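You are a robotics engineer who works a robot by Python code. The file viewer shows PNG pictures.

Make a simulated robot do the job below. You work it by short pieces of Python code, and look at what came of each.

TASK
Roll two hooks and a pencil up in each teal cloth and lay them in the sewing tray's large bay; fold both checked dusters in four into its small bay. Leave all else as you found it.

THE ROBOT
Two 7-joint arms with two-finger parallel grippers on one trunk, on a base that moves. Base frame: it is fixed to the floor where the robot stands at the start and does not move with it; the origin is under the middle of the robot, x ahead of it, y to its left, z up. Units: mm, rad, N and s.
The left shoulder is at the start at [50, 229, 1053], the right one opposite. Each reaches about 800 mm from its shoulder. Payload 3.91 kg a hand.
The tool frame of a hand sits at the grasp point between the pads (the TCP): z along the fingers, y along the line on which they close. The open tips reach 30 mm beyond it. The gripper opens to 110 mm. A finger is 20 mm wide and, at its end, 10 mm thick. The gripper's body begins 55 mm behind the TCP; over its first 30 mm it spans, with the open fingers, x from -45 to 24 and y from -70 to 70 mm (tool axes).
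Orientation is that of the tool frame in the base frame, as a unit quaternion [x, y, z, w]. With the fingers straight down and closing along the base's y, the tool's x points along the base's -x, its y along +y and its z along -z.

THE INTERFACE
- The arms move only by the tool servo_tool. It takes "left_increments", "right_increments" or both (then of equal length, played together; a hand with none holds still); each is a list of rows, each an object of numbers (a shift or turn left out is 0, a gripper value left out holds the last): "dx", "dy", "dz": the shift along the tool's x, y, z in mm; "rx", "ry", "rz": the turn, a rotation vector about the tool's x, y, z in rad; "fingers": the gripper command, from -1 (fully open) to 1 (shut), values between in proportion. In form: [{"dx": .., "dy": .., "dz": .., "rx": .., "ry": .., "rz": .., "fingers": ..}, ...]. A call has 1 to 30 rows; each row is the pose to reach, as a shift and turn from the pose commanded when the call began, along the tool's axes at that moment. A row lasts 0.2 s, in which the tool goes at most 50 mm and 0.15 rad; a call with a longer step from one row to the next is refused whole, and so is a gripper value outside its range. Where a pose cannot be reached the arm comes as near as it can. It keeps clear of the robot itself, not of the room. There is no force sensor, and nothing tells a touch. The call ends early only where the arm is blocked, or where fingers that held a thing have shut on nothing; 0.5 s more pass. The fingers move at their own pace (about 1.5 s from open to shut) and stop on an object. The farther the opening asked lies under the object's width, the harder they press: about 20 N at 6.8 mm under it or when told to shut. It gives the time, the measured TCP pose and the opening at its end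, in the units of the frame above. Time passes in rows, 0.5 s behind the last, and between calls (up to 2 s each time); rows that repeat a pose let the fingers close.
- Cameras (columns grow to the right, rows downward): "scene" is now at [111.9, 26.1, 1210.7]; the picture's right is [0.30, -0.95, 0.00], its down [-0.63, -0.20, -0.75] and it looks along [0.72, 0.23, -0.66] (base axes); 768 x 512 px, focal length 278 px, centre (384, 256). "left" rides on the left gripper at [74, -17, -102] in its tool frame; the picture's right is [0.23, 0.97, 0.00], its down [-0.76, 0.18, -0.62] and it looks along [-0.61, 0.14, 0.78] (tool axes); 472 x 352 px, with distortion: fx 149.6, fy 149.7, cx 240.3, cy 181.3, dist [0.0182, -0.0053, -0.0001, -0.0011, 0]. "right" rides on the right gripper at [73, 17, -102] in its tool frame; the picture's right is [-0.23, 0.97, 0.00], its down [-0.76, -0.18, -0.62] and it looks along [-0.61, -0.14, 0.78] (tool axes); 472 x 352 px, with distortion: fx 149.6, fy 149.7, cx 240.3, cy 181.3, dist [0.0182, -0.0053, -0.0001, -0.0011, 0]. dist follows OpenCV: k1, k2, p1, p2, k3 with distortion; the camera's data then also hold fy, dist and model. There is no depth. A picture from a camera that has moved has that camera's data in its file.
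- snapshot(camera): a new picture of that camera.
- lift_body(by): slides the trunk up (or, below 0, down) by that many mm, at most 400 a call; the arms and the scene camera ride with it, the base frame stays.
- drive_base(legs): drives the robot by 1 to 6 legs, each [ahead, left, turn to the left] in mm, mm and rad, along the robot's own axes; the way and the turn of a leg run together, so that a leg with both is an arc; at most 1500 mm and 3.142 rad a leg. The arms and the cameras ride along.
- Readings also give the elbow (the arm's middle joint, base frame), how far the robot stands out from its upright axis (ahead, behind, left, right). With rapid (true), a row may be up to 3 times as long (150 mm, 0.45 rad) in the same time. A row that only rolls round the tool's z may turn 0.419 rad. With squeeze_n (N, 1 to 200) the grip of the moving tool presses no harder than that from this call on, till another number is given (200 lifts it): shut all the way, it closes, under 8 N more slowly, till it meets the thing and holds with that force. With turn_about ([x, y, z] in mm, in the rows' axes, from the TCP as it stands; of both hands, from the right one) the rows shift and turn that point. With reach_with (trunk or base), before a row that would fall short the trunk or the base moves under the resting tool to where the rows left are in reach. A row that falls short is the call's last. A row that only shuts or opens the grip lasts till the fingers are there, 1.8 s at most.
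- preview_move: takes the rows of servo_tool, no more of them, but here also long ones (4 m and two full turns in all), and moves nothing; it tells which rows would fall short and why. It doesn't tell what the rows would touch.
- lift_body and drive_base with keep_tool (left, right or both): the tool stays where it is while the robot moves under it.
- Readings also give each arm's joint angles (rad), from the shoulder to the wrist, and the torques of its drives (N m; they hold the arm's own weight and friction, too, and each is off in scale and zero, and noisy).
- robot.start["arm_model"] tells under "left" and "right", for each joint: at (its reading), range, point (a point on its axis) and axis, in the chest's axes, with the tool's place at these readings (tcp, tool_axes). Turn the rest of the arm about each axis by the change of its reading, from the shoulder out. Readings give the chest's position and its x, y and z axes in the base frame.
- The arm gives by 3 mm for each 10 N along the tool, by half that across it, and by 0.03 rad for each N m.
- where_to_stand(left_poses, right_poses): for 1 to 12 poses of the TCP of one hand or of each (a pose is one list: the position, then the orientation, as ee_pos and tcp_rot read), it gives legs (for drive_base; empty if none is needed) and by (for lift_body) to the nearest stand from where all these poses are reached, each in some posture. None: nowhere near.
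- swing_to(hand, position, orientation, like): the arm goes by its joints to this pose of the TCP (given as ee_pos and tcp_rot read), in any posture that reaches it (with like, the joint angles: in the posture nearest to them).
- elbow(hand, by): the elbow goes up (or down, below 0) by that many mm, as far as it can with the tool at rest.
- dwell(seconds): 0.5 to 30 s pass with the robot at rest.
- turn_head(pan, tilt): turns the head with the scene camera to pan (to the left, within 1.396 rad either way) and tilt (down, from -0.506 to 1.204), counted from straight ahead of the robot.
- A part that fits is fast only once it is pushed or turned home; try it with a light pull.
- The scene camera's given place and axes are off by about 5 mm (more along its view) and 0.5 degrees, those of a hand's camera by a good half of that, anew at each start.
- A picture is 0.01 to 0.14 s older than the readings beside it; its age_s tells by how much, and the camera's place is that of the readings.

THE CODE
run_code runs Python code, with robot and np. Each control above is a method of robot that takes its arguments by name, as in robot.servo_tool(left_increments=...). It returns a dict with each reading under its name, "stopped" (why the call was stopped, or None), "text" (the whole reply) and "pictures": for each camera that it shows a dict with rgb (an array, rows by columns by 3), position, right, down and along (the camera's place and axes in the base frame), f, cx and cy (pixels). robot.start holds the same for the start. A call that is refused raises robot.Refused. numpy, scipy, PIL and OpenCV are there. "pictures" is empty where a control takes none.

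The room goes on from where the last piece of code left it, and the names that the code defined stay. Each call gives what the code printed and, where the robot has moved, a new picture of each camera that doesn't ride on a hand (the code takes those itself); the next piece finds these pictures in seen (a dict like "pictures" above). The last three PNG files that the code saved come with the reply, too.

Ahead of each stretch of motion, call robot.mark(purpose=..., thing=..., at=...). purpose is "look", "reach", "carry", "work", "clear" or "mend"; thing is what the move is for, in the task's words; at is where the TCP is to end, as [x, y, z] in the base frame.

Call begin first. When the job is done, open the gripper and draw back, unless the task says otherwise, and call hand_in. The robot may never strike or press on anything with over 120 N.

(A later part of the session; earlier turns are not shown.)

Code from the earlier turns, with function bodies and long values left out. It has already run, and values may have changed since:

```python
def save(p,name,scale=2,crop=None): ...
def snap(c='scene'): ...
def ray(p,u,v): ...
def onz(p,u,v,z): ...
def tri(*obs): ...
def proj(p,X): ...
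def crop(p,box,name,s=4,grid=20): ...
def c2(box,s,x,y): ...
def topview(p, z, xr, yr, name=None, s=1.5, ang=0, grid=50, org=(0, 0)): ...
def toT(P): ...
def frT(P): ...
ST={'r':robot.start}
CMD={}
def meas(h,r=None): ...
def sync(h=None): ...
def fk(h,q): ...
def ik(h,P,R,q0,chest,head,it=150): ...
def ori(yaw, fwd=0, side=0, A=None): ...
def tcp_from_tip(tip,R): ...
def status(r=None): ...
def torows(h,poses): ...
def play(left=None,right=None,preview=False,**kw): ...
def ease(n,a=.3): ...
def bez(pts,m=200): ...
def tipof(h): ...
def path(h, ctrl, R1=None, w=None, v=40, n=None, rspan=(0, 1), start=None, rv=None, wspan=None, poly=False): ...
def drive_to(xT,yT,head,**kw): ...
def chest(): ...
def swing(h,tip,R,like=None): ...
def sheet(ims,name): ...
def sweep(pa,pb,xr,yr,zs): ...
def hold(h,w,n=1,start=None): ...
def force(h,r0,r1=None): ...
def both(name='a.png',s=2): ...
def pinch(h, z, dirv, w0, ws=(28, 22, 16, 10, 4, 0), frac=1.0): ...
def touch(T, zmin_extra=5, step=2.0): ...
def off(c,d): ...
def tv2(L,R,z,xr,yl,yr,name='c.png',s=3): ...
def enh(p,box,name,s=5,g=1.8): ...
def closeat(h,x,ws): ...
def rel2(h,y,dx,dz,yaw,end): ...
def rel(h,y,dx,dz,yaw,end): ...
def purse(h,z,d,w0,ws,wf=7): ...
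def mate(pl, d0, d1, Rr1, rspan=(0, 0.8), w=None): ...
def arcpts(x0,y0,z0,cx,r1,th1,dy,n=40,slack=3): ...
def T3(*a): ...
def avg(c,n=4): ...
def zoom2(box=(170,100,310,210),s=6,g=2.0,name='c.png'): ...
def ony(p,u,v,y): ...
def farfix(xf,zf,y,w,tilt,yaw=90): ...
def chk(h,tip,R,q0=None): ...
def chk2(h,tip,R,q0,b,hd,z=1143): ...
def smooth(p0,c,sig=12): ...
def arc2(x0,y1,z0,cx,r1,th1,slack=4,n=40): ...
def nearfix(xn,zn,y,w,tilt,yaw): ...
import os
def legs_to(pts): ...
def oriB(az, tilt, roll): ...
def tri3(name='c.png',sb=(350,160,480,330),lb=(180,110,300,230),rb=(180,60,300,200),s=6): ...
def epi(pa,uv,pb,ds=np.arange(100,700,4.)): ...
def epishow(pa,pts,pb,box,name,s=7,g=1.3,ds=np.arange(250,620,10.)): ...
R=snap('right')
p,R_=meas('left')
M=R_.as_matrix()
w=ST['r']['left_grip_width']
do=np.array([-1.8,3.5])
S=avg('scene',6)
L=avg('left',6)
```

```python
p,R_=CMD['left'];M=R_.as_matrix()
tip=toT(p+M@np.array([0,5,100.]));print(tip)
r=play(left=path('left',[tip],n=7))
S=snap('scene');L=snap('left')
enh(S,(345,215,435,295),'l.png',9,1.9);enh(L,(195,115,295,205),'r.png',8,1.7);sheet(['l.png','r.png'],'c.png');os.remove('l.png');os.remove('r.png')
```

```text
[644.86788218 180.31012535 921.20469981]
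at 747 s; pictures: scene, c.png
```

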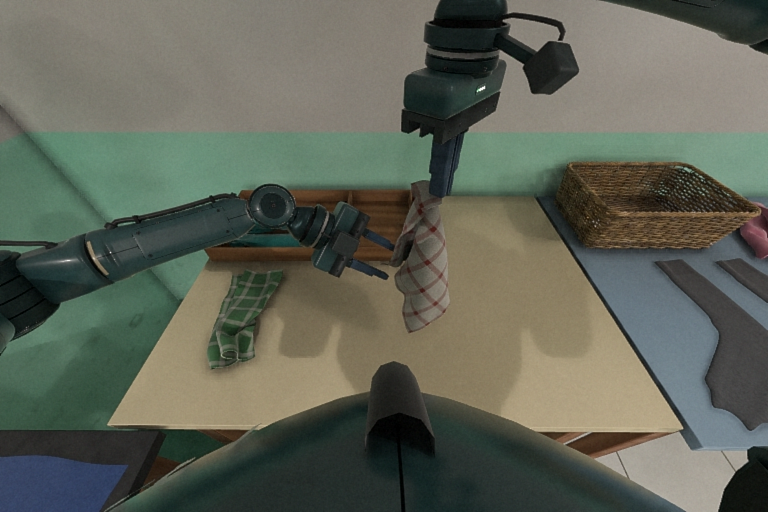

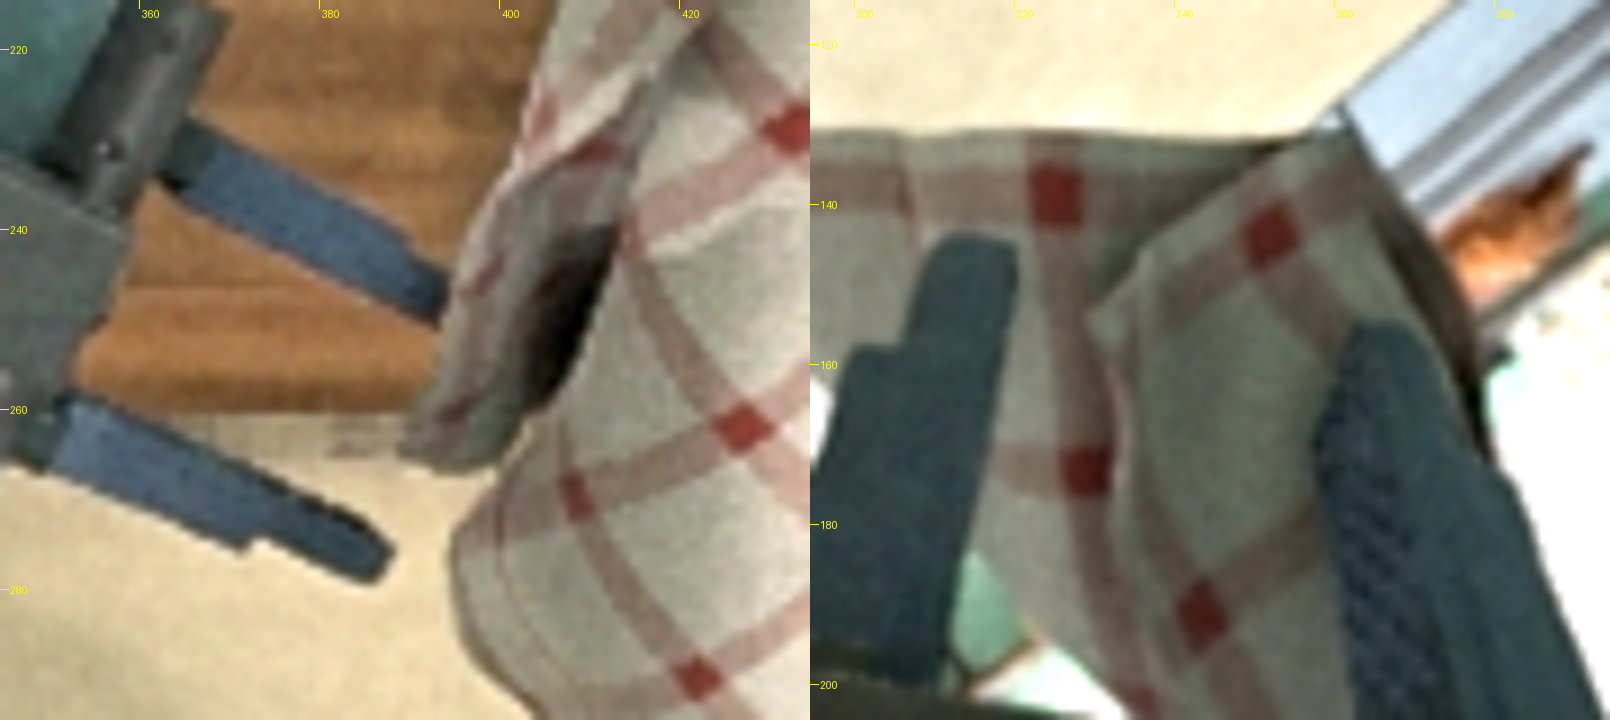

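```python
p,R_=CMD['left'];M=R_.as_matrix()
tip=toT(p+M@np.array([-1,-1,35.]))
rows=path('left',[tip],n=2)
for w in (28,16,6,0): rows+=hold('left',w,1,start=rows[-1])
r=play(left=rows);print(r['left_grip_width'],r['right_grip_width'])
S=snap('scene');L=snap('left')
enh(S,(345,215,435,295),'l.png',9,1.9);enh(L,(195,115,295,205),'r.png',8,1.7);sheet(['l.png','r.png'],'c.png');os.remove('l.png');os.remove('r.png')
```

```text
2.0 1.8
at 750 s; pictures: scene, c.png
```

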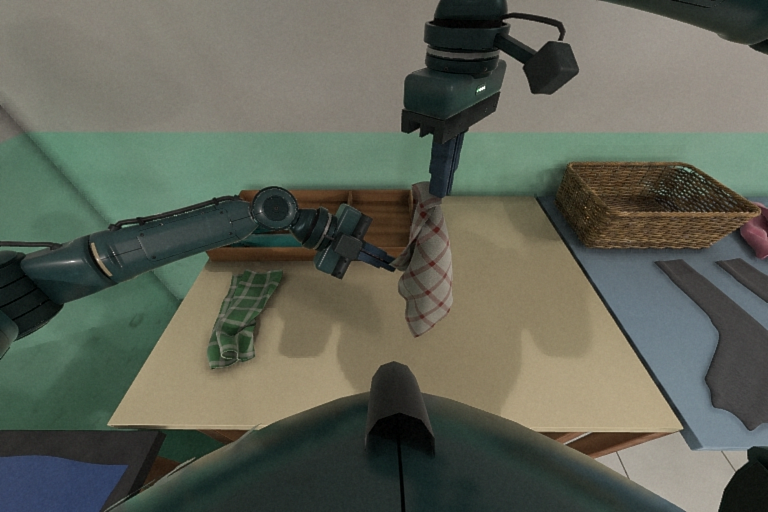

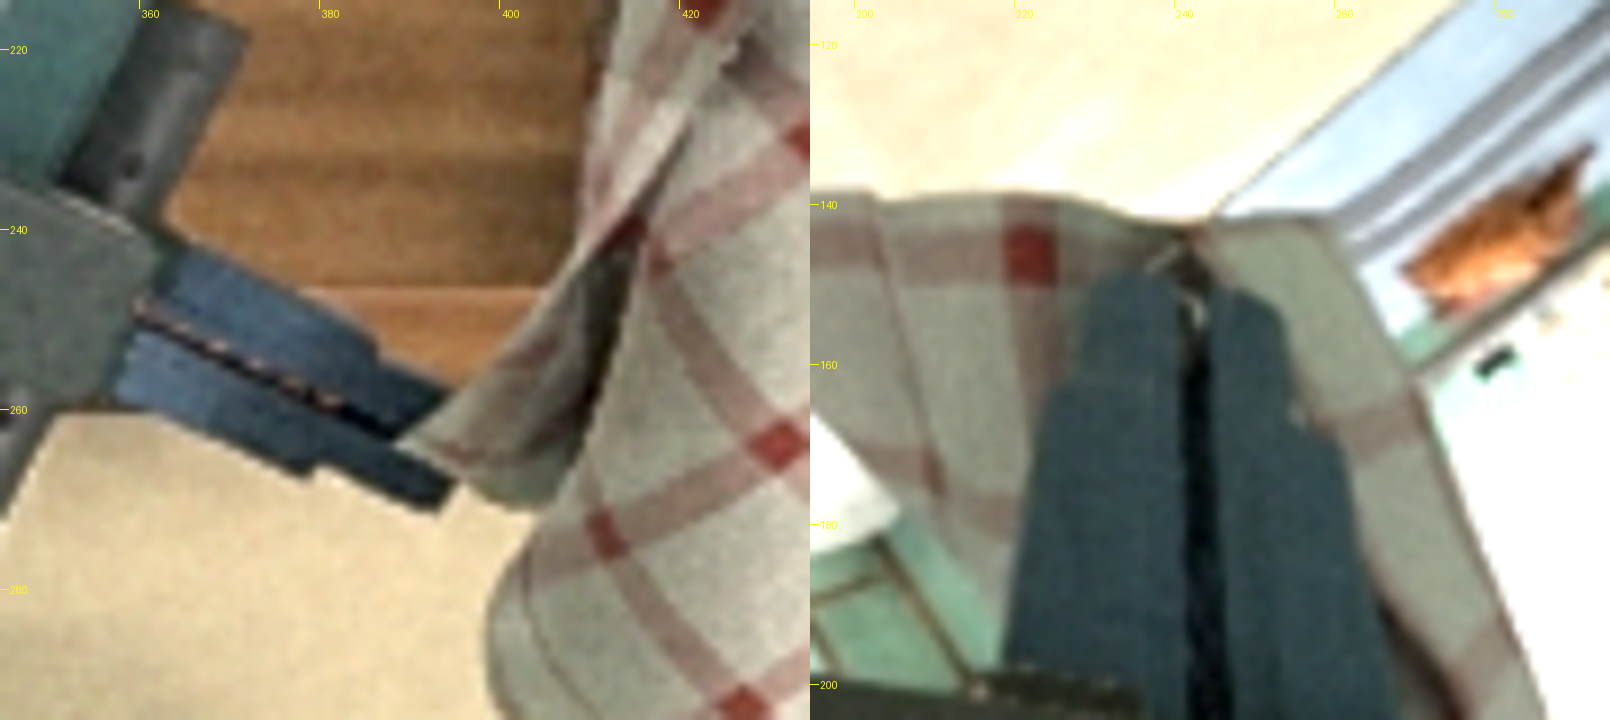

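```python
robot.mark(purpose='work',thing='red-checked duster (spread it)',at=frT([640,292,1090]).round().tolist())
pl=path('left',[[645,270,960],[640,292,1060]],R1=ori(90,0),n=18)
pr=path('right',[[640,107,1060]],R1=ori(-90,0),n=18)
print(max(np.linalg.norm((a[0]+30*a[1].as_matrix()[:,2])-(b[0]+30*b[1].as_matrix()[:,2])) for a,b in zip(pl,pr)))
r=play(left=pl,right=pr,preview=True)
if 'every row' in r['text']:
    r=play(left=pl,right=pr);status()
    S=snap('scene');enh(S,(270,150,500,350),'s.png',5,1.7);L,R=both('b.png')
```

```text
189.44661920428513
every row is in reach
left tipT [ 640.7  292.1 1060.2] w 2.0 err [0.6 0.1 0.2] 0.003 q [ 1.91  0.52 -1.58  1.69  1.88 -1.7  -0.39] tq [17.51, -0.17, 5.87, -1.79, -0.06, 0.2, 0.09]
right tipT [ 640.4  106.8 1060.4] w 1.8 err [ 0.4 -0.2  0.4] 0.003 q [ 1.86  0.49 -1.52  1.68  1.85 -1.73 -0.35] tq [13.51, -0.1, 6.48, -1.82, -0.1, 0.24, -0.08]
t 754.5 stopped None base [153.0, 230.1, 0.225] chest [152.1, 231.2, 1143.7] out [500.0, 300.0, 420.0, 420.0]
at 755 s; pictures: scene, s.png, b.png
```

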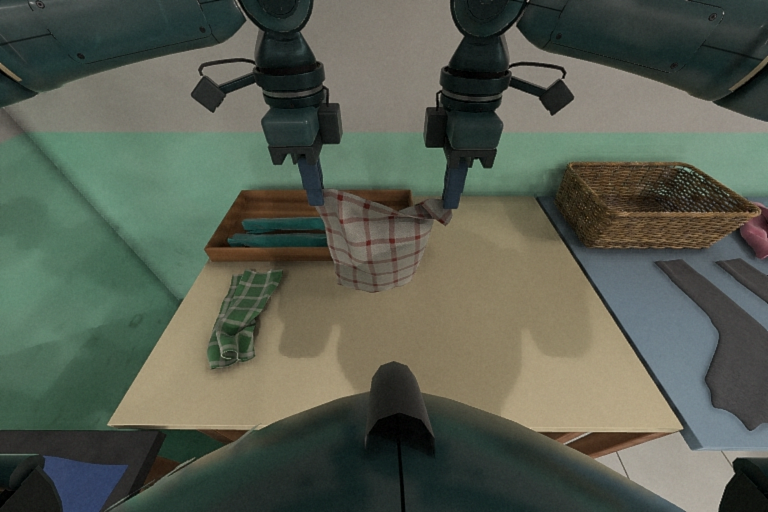

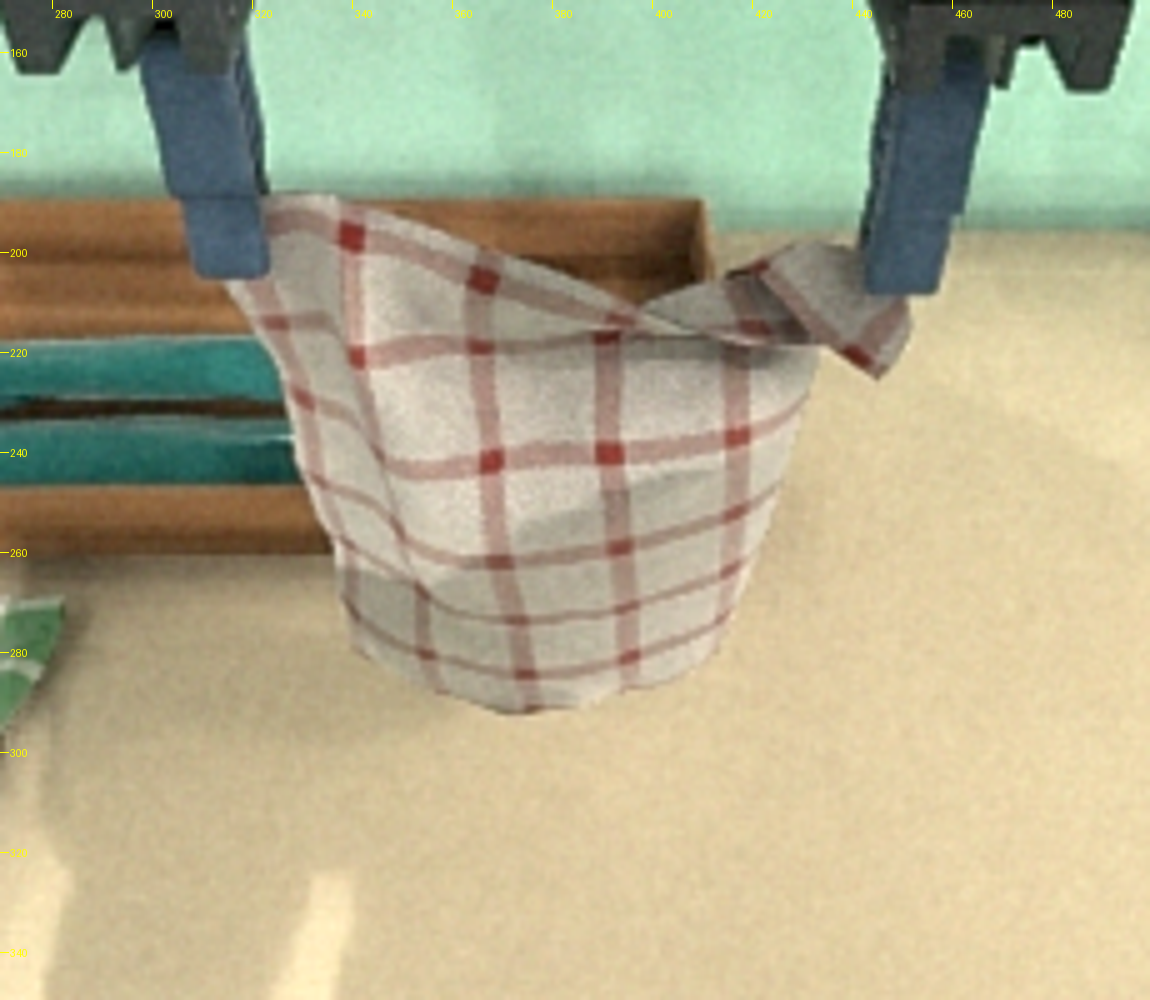

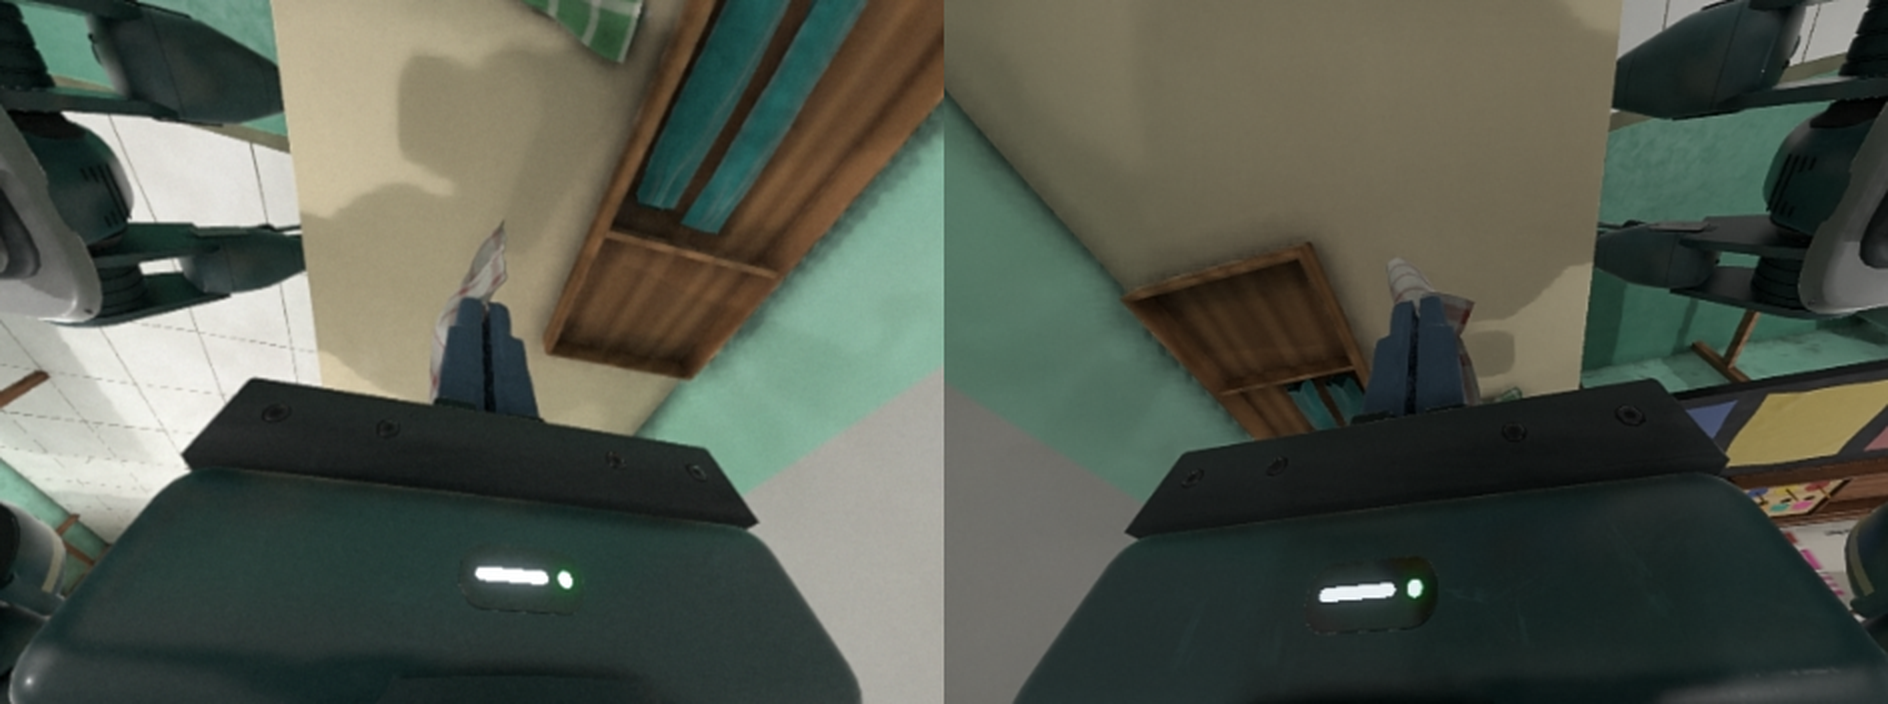

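```python
r0=ST['r']
r=play(left=path('left',[[640,303,1060]],n=4),right=path('right',[[640,96,1060]],n=4));status();print(force('left',r0),force('right',r0))
S=snap('scene');enh(S,(280,160,490,320),'s.png',6,1.7);L,R=zoom2((190,90,300,200),6,1.7,'c.png')
```

```text
left tipT [ 640.5  302.2 1060.2] w 2.0 err [ 0.5 -0.8  0.2] 0.004 q [ 1.91  0.55 -1.58  1.7   1.88 -1.7  -0.41] tq [17.13, 0.64, 6.08, -2.5, -0.18, -0.65, 0.12]
right tipT [ 640.8   96.8 1060.9] w 1.8 err [0.8 0.7 0.9] 0.006 q [ 1.86  0.52 -1.51  1.69  1.85 -1.74 -0.36] tq [13.0, 0.14, 5.98, -1.29, -0.18, -0.2, -0.02]
t 757.3 stopped None base [153.0, 230.1, 0.225] chest [152.1, 231.1, 1143.7] out [500.0, 300.0, 430.0, 430.0]
[-0.9  3.6  1.9] [-0.6 -1.8 -1. ]
at 759 s; pictures: scene, s.png, c.png
```

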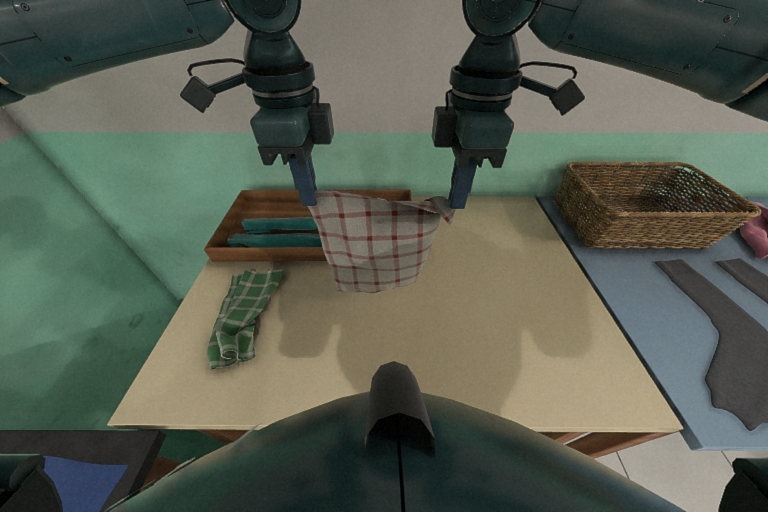

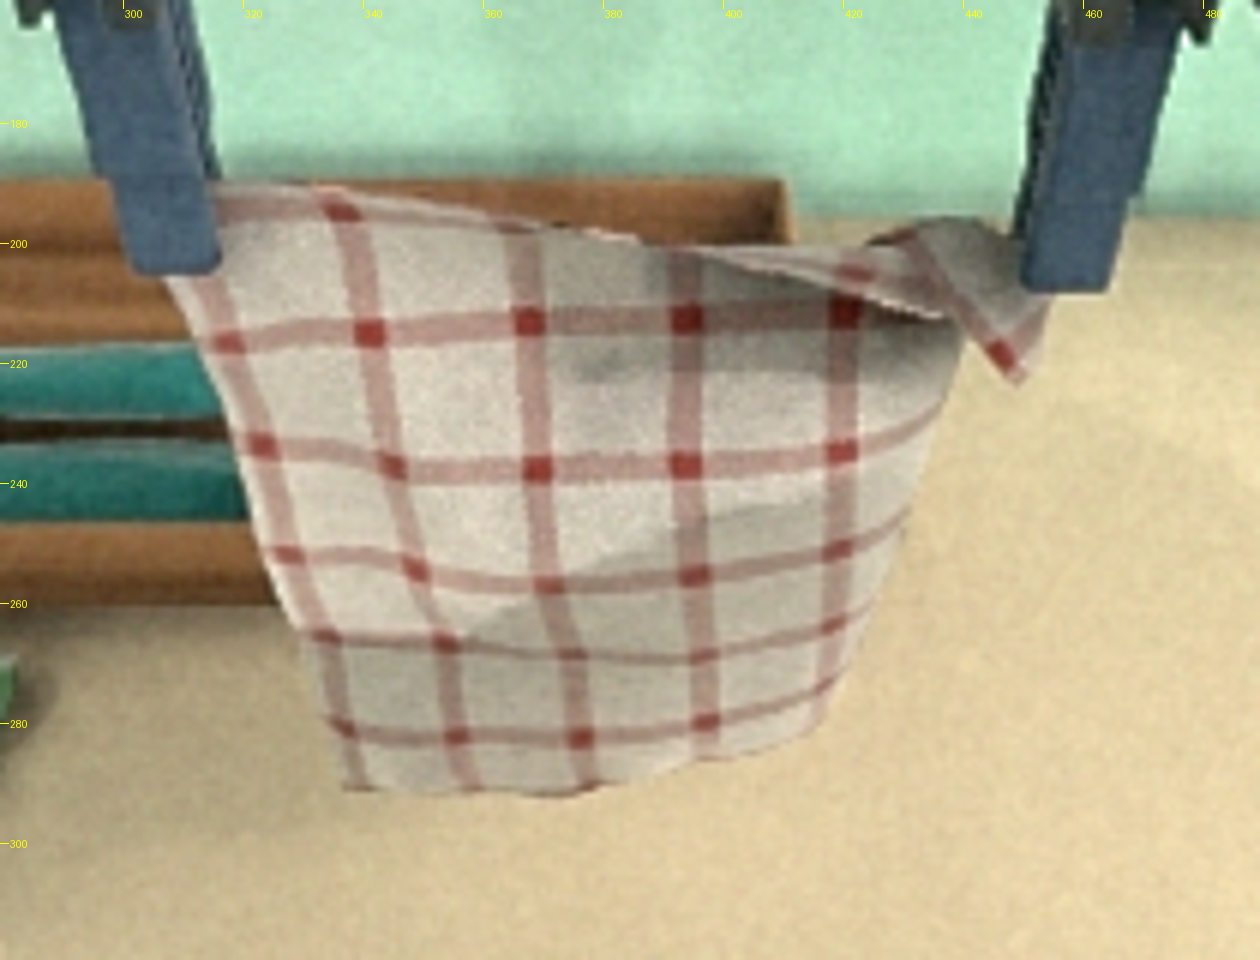

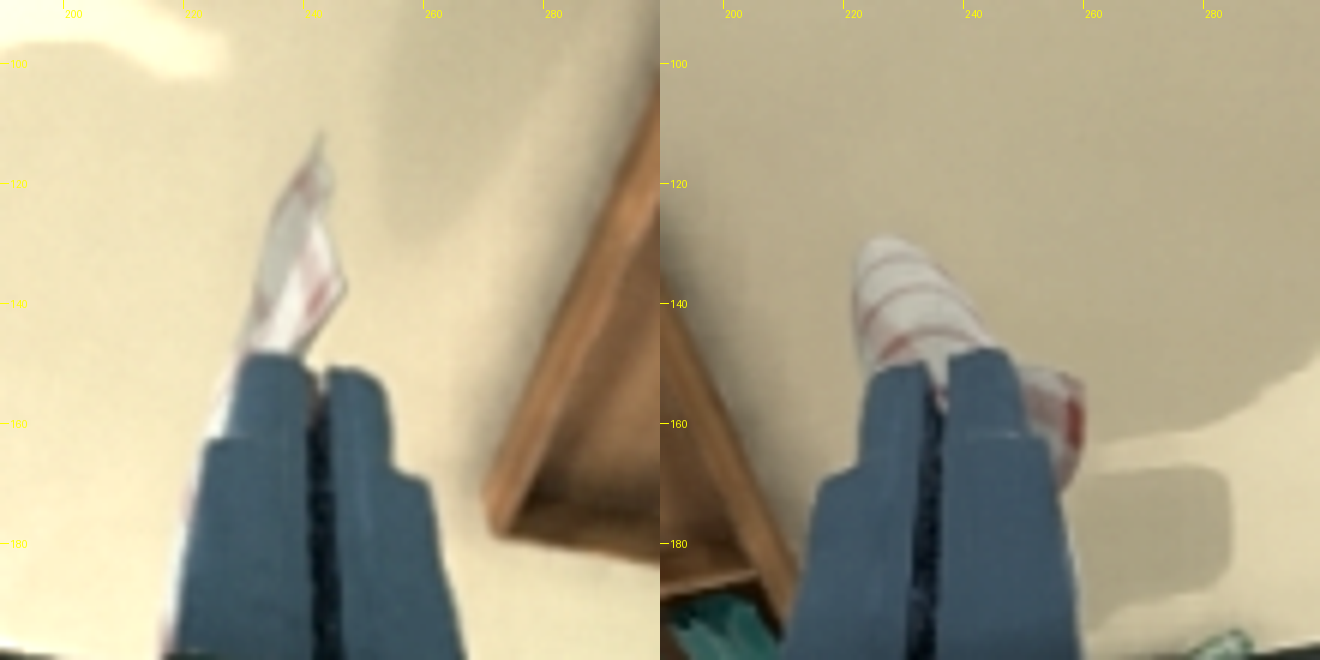

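```python
robot.mark(purpose='work',thing='red-checked duster (lay it flat)',at=frT([505,300,826]).round().tolist())
pl=path('left',[[720,300,1062],[775,300,1055],[748,300,1020]],n=9)
pr=path('right',[[720,99,1062],[775,99,1055],[748,99,1020]],n=9)
pl+=path('left',[[505,300,797]],start=pl[-1],n=17)
pr+=path('right',[[515,99,797]],start=pr[-1],n=17)
r=play(left=pl,right=pr,preview=True)
if 'every row' in r['text']:
    r=play(left=pl,right=pr);status()
    S=avg('scene',4);enh(S,(270,240,510,400),'s.png',6,1.7);L,R=both('b.png')
```

```text
every row is in reach
left tipT [505.5 299.6 796.8] w 2.0 err [ 0.6 -0.3 -0.2] 0.007 q [ 1.47  0.62 -1.94  2.21  1.24 -1.28  0.07] tq [15.11, -0.49, 5.3, 2.46, 0.07, -0.02, 0.01]
right tipT [515.7  99.3 796.9] w 1.8 err [ 0.6  0.2 -0.1] 0.006 q [ 1.42  0.59 -1.87  2.16  1.24 -1.33  0.07] tq [11.04, -0.76, 5.16, 1.14, 0.05, 0.3, 0.02]
t 764.6 stopped None base [153.0, 230.2, 0.225] chest [152.2, 231.0, 1140.3] out [380.0, 300.0, 460.0, 450.0]
at 765 s; pictures: scene, s.png, b.png
```

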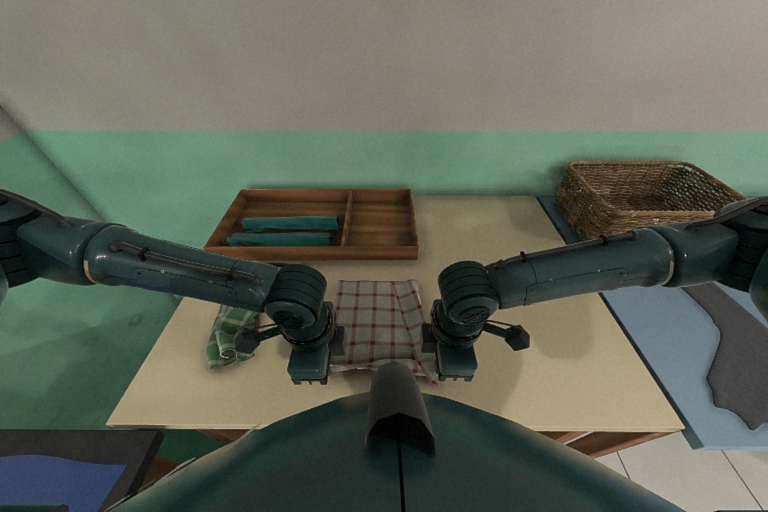

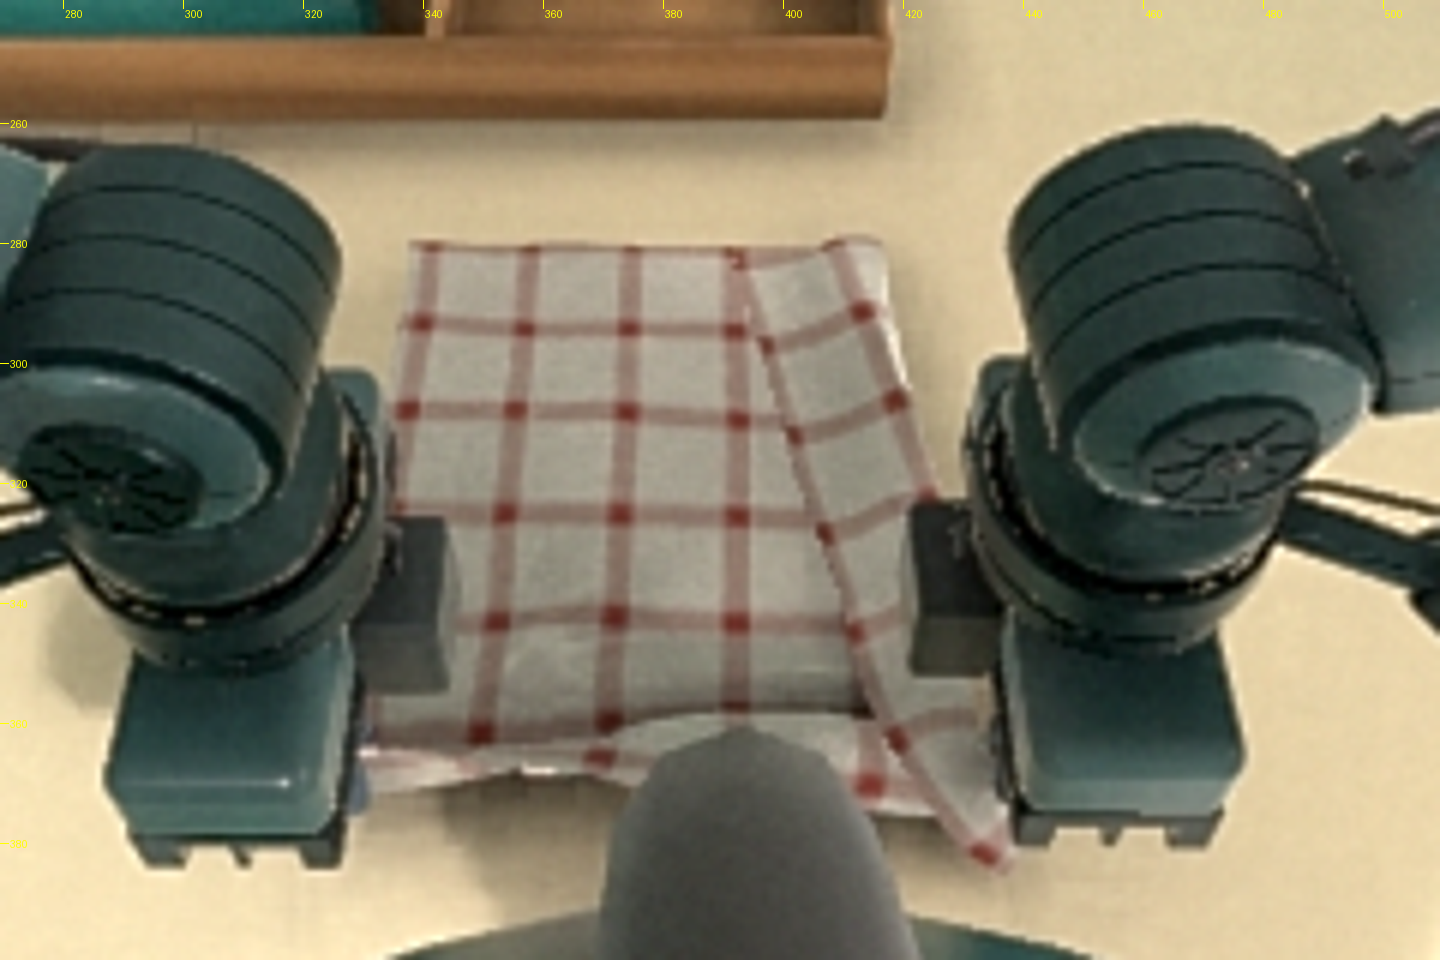

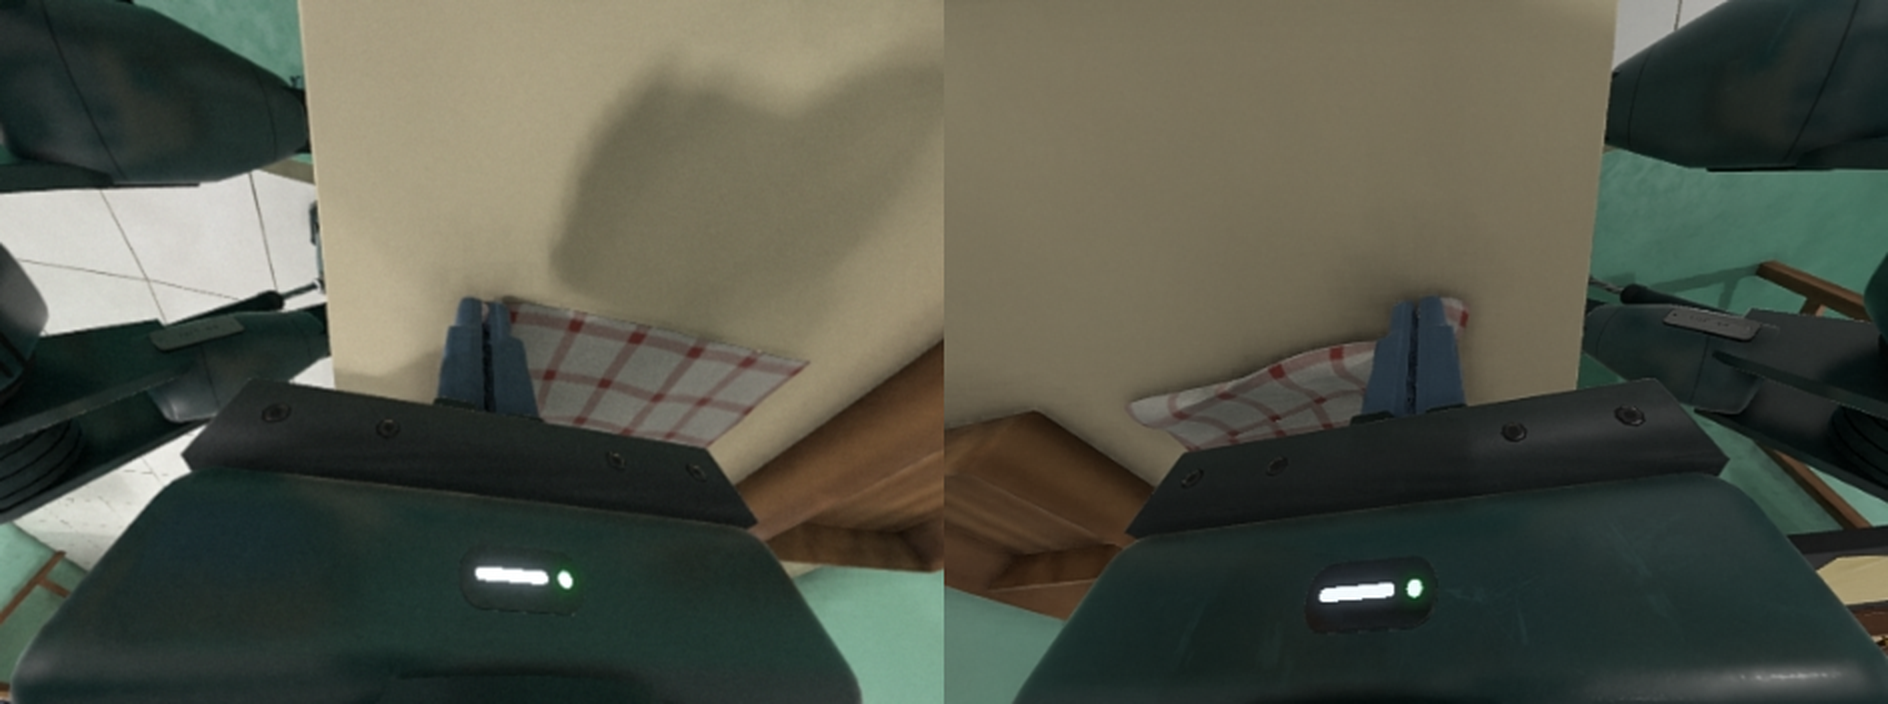

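```python
robot.mark(purpose='mend',thing='red-checked duster (side strip folded over)',at=frT([720,300,1085]).round().tolist())
pl=path('left',[[600,299,930],[720,299,1055]],n=20)
pr=path('right',[[606,100,930],[720,100,1055]],R1=ori(0,0),n=20)
r=play(left=pl,right=pr,preview=True)
if 'every row' in r['text']:
    r=play(left=pl,right=pr);status()
    S=snap('scene');enh(S,(280,120,490,300),'s.png',6,1.7);L,R=zoom2((170,70,310,200),6,1.7,'c.png')
```

```text
every row is in reach
left tipT [ 720.2  297.7 1055.7] w 2.0 err [ 0.2 -1.2  0.7] 0.008 q [ 1.87  0.4  -1.61  1.33  1.82 -1.7  -0.64] tq [21.58, 1.92, 4.98, -2.67, -0.6, -0.96, 0.11]
right tipT [ 720.2  102.  1057. ] w 1.8 err [0.1 1.8 2. ] 0.006 q [ 1.83  0.37 -1.54  1.31  1.77 -1.74 -2.17] tq [15.77, 1.63, 5.36, -2.17, -0.7, -0.64, -0.14]
t 769.0 stopped None base [153.0, 230.2, 0.225] chest [152.3, 231.3, 1144.3] out [620.0, 300.0, 400.0, 390.0]
at 770 s; pictures: scene, s.png, c.png
```

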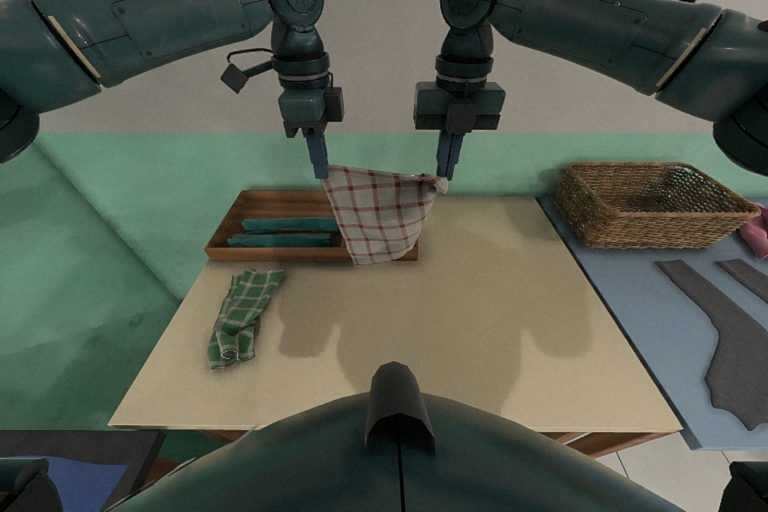

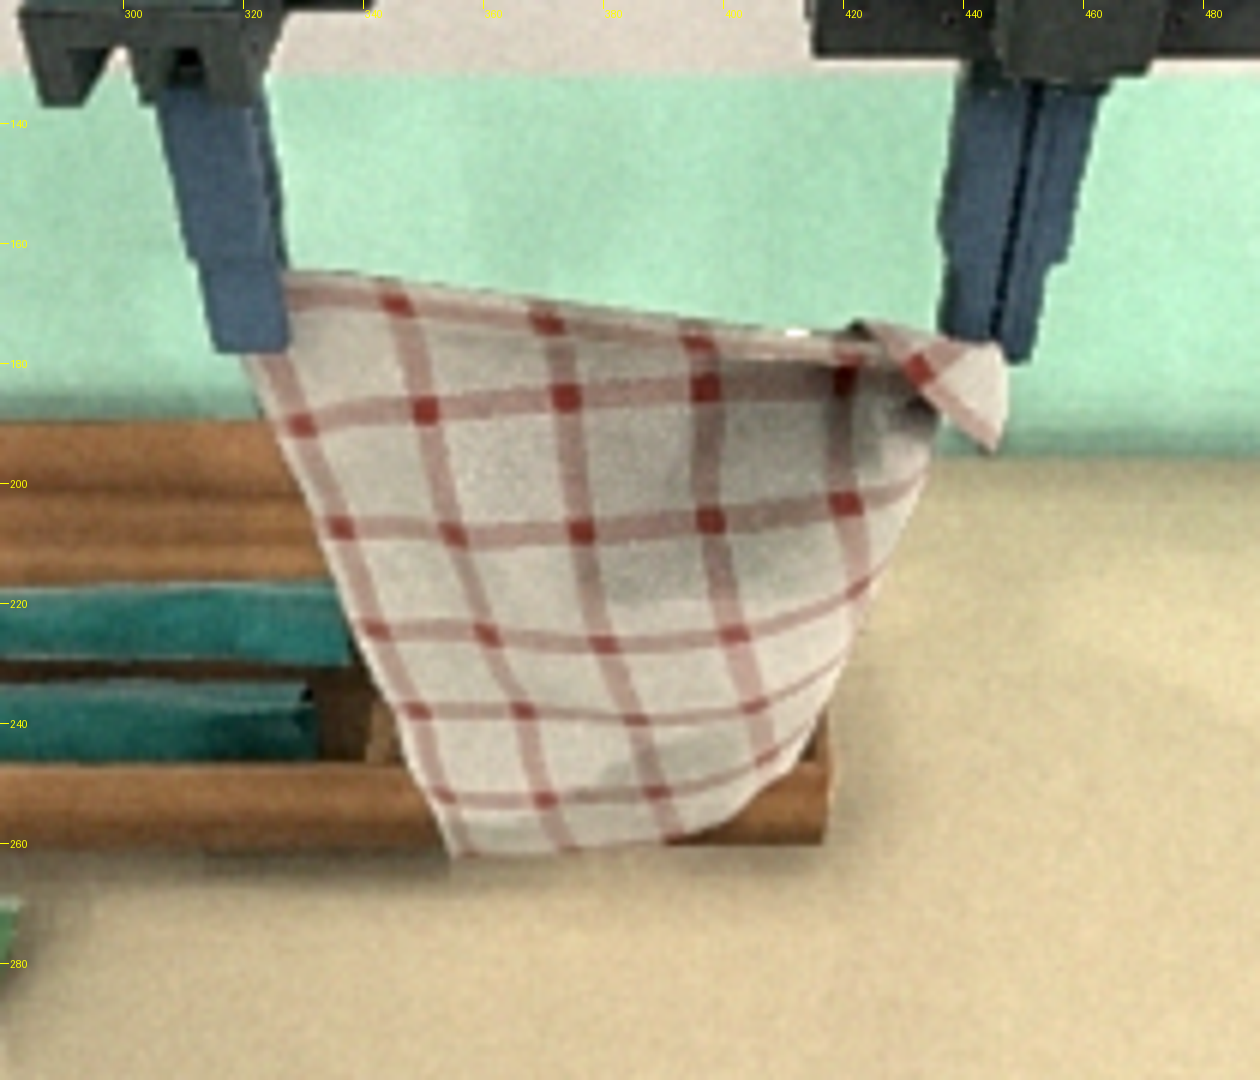

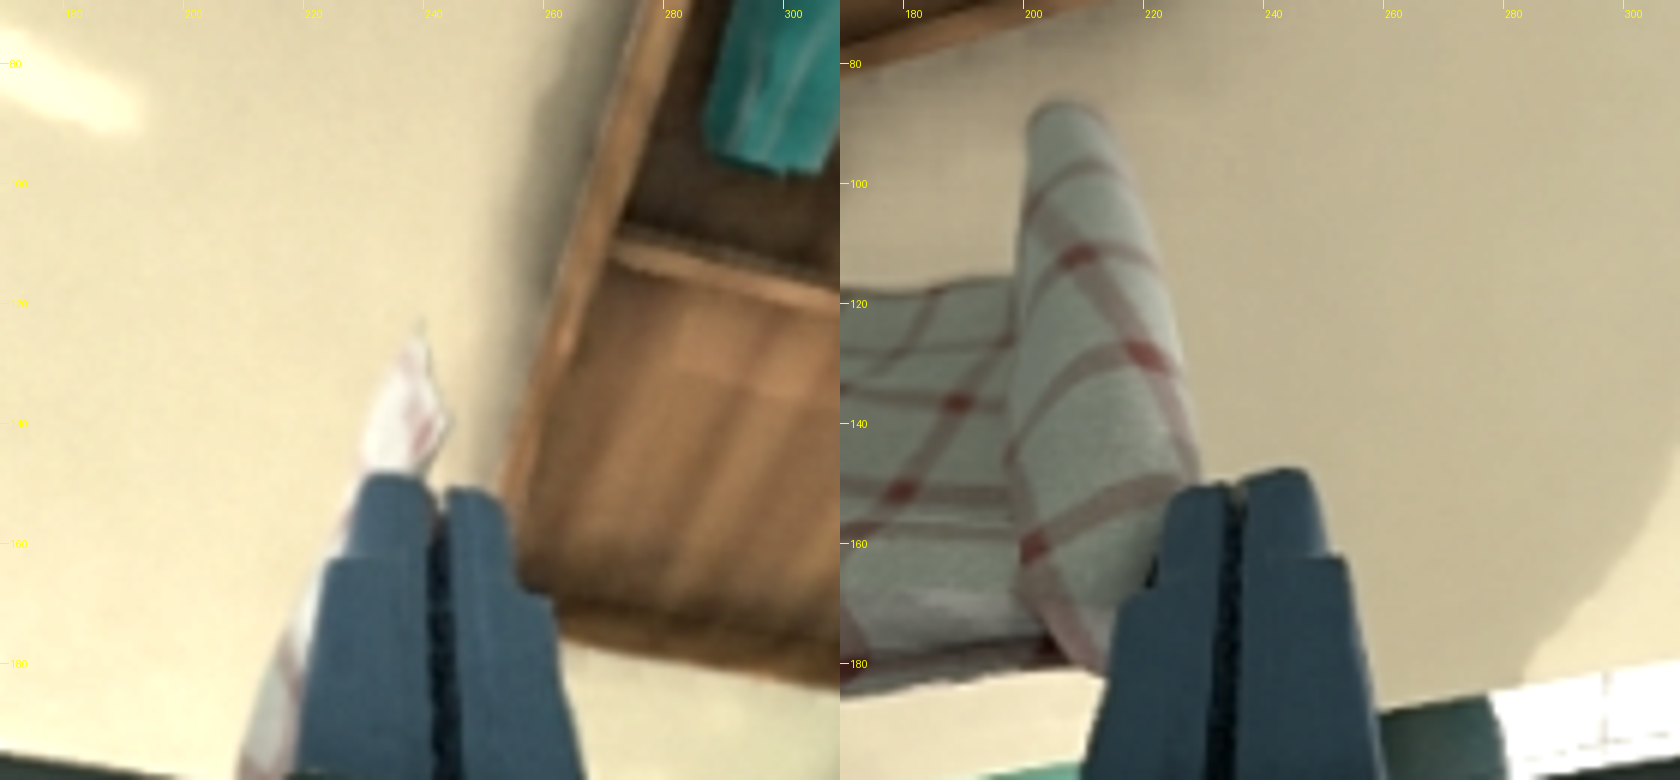

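```python
robot.mark(purpose='mend',thing='red-checked duster (right corner wound round the hem)',at=frT([640,120,955]).round().tolist())
Rr=ori(-90,0,55)
pl=path('left',[[700,280,1075],[640,235,1105]],n=20)
pr=path('right',[[700,105,1040],[640,160,945]],R1=Rr,n=20)
print([round(float(np.linalg.norm((a[0]+30*a[1].as_matrix()[:,2])-(b[0]+30*b[1].as_matrix()[:,2])))) for a,b in zip(pl,pr)])
pr+=hold('right',40,1,start=pr[-1])
pr+=path('right',[[640,112,960]],start=pr[-1],n=5)
r=play(left=pl,right=pr,preview=True)
if 'every row' in r['text']:
    r=play(left=pl,right=pr);status()
```

```text
[198, 195, 191, 187, 181, 176, 171, 167, 163, 161, 160, 159, 160, 162, 164, 168, 171, 173, 175, 177]
every row is in reach
left tipT [ 640.6  234.7 1104.9] w 2.0 err [ 0.5 -0.3 -0.1] 0.003 q [ 1.98  0.33 -1.53  1.52  1.95 -1.75 -0.35] tq [18.68, 0.42, 5.57, -2.7, -0.01, -0.01, 0.15]
right tipT [640.9 112.1 960.1] w 39.8 err [0.9 0.1 0.1] 0.003 q [ 1.31  0.99 -1.43  1.86  2.18 -0.87 -1.  ] tq [11.3, 0.42, 6.73, 0.96, 0.44, 0.63, -0.01]
t 776.7 stopped None base [153.0, 230.1, 0.225] chest [152.4, 230.9, 1143.5] out [500.0, 300.0, 370.0, 540.0]
at 777 s; pictures: scene
```

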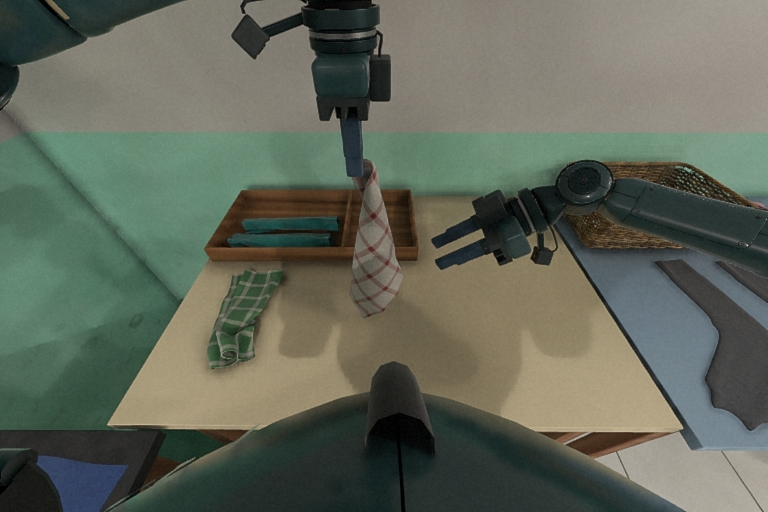

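```python
S,L,R=tri3('c.png',sb=(330,150,450,330),lb=(180,50,300,200),rb=(180,70,300,220),s=5)
```

```text
at 779 s; pictures: c.png
```

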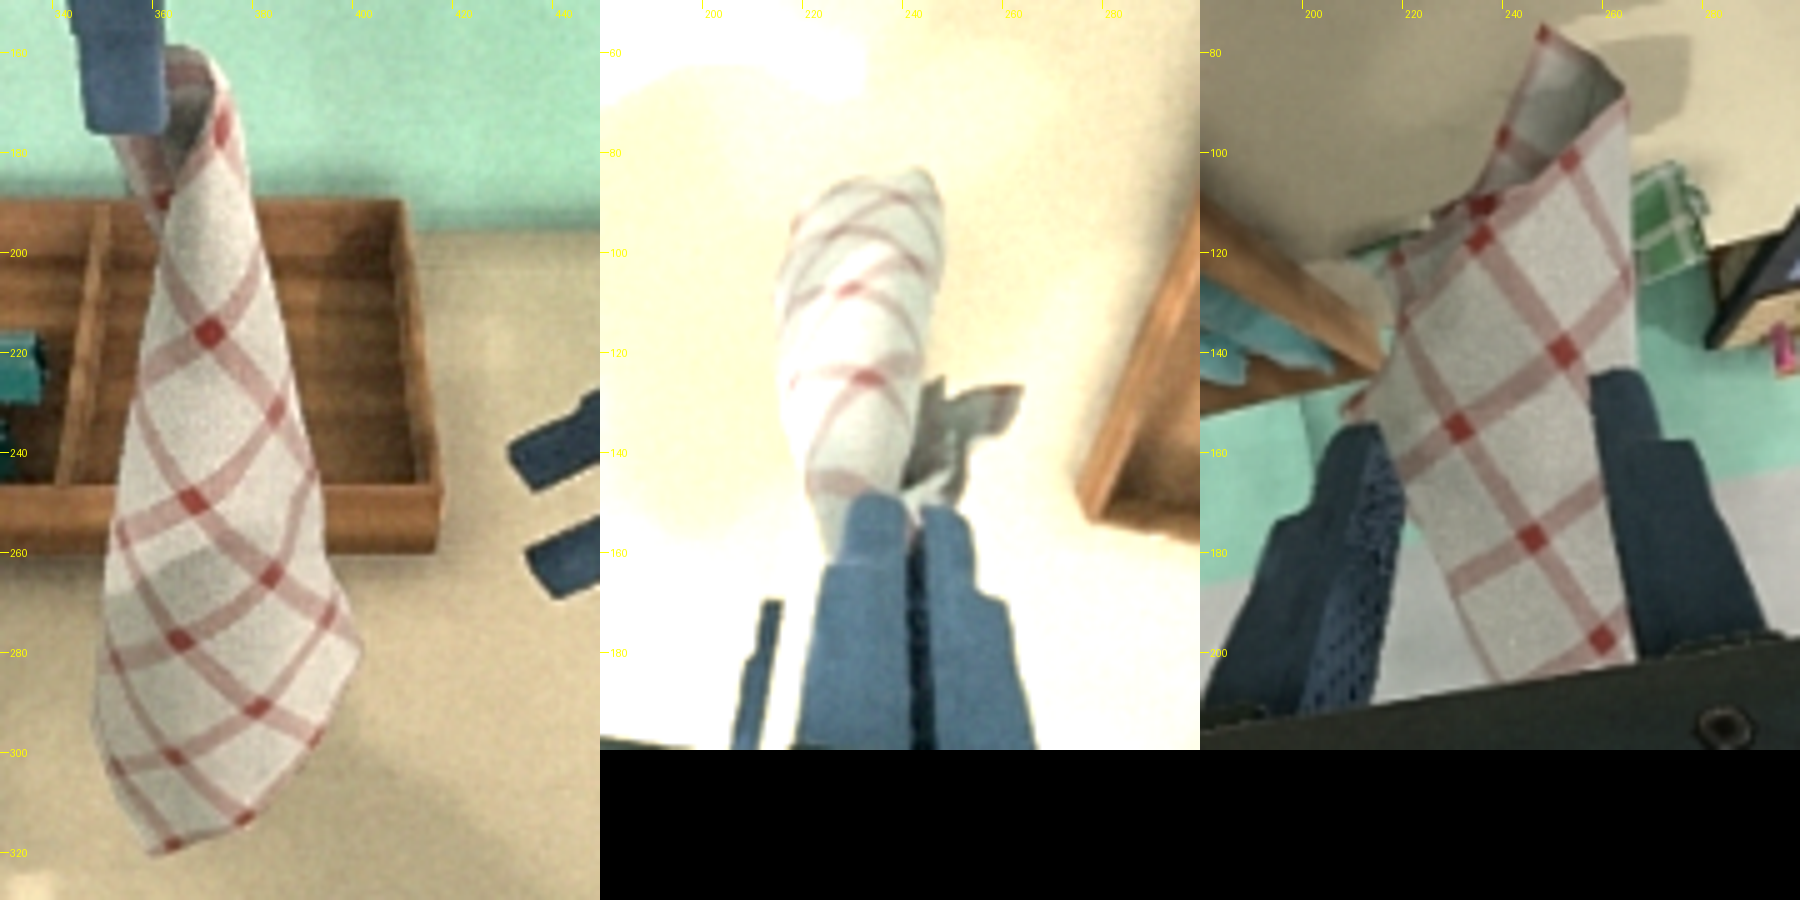

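```python
L=snap('left');R=snap('right')
enh(L,(225,105,285,165),'l.png',13,1.1);enh(R,(195,100,255,165),'r.png',12,1.7);sheet(['l.png','r.png'],'c.png');os.remove('l.png');os.remove('r.png')
for nm,a,b in [('A',(264,127),(207.5,151)),('A2',(264,127),(218,120)),('B',(248,125),(218,120)),('B2',(248,125),(207.5,151)),('low',(243,83),(248,74))]:
    x,e=tri((L,)+a,(R,)+b);print(nm,toT(x).round(1),e)
```

```text
A [700.8 214.2 925.2] [5.8, 5.8]
A2 [690.  207.  885.6] [13.8, 13.8]
B [670.7 199.6 885.1] [4.1, 4.1]
B2 [682.  205.7 925.1] [21.1, 21.1]
low [626.8 267.4 790.4] [13.1, 13.1]
at 781 s; pictures: c.png
```

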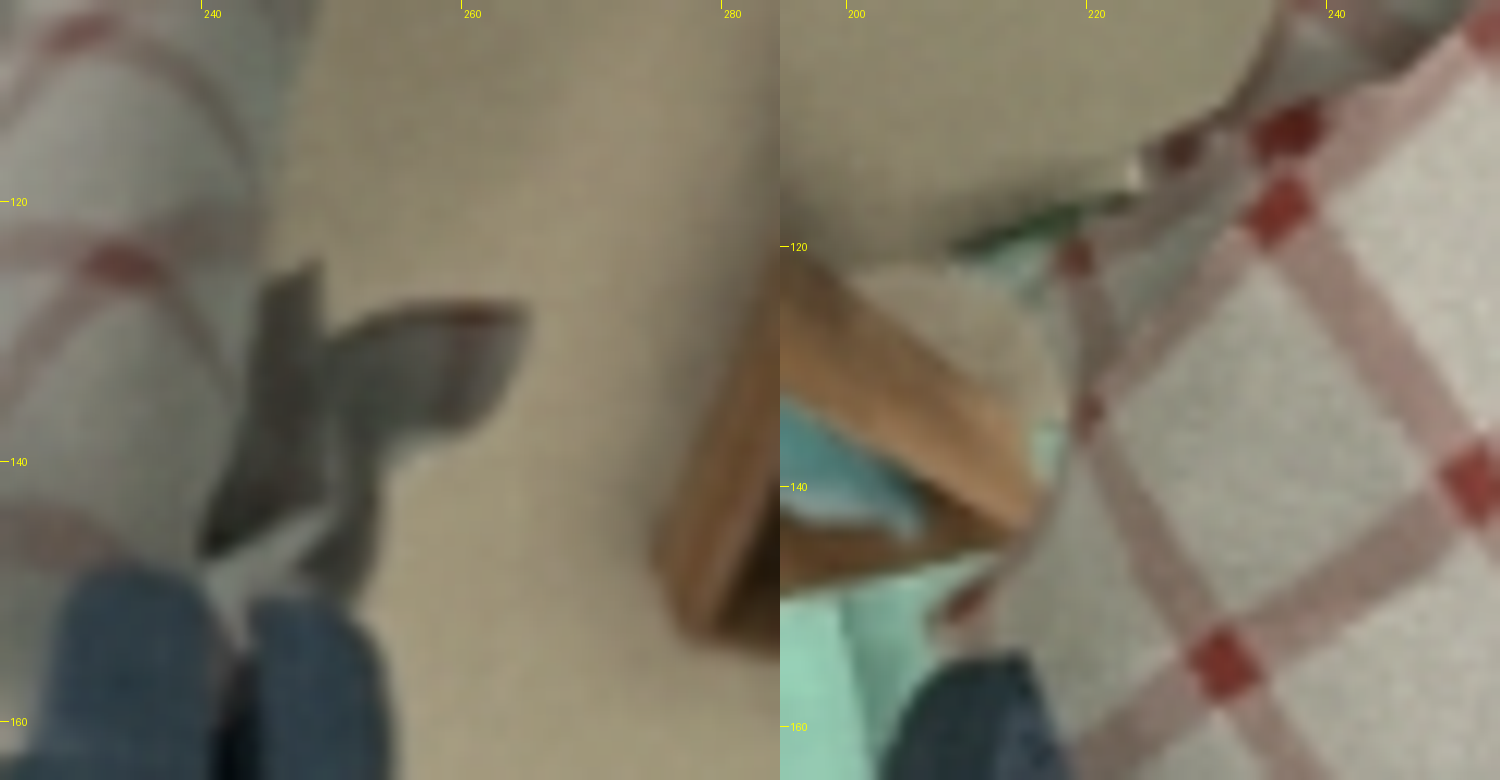

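```python
robot.mark(purpose='mend',thing='red-checked duster, right corner',at=frT([640,160,945]).round().tolist())
r=play(left=path('left',[[640,235,1105]],R1=ori(20,0),n=18))
```

```text
at 785 s; pictures: scene
```

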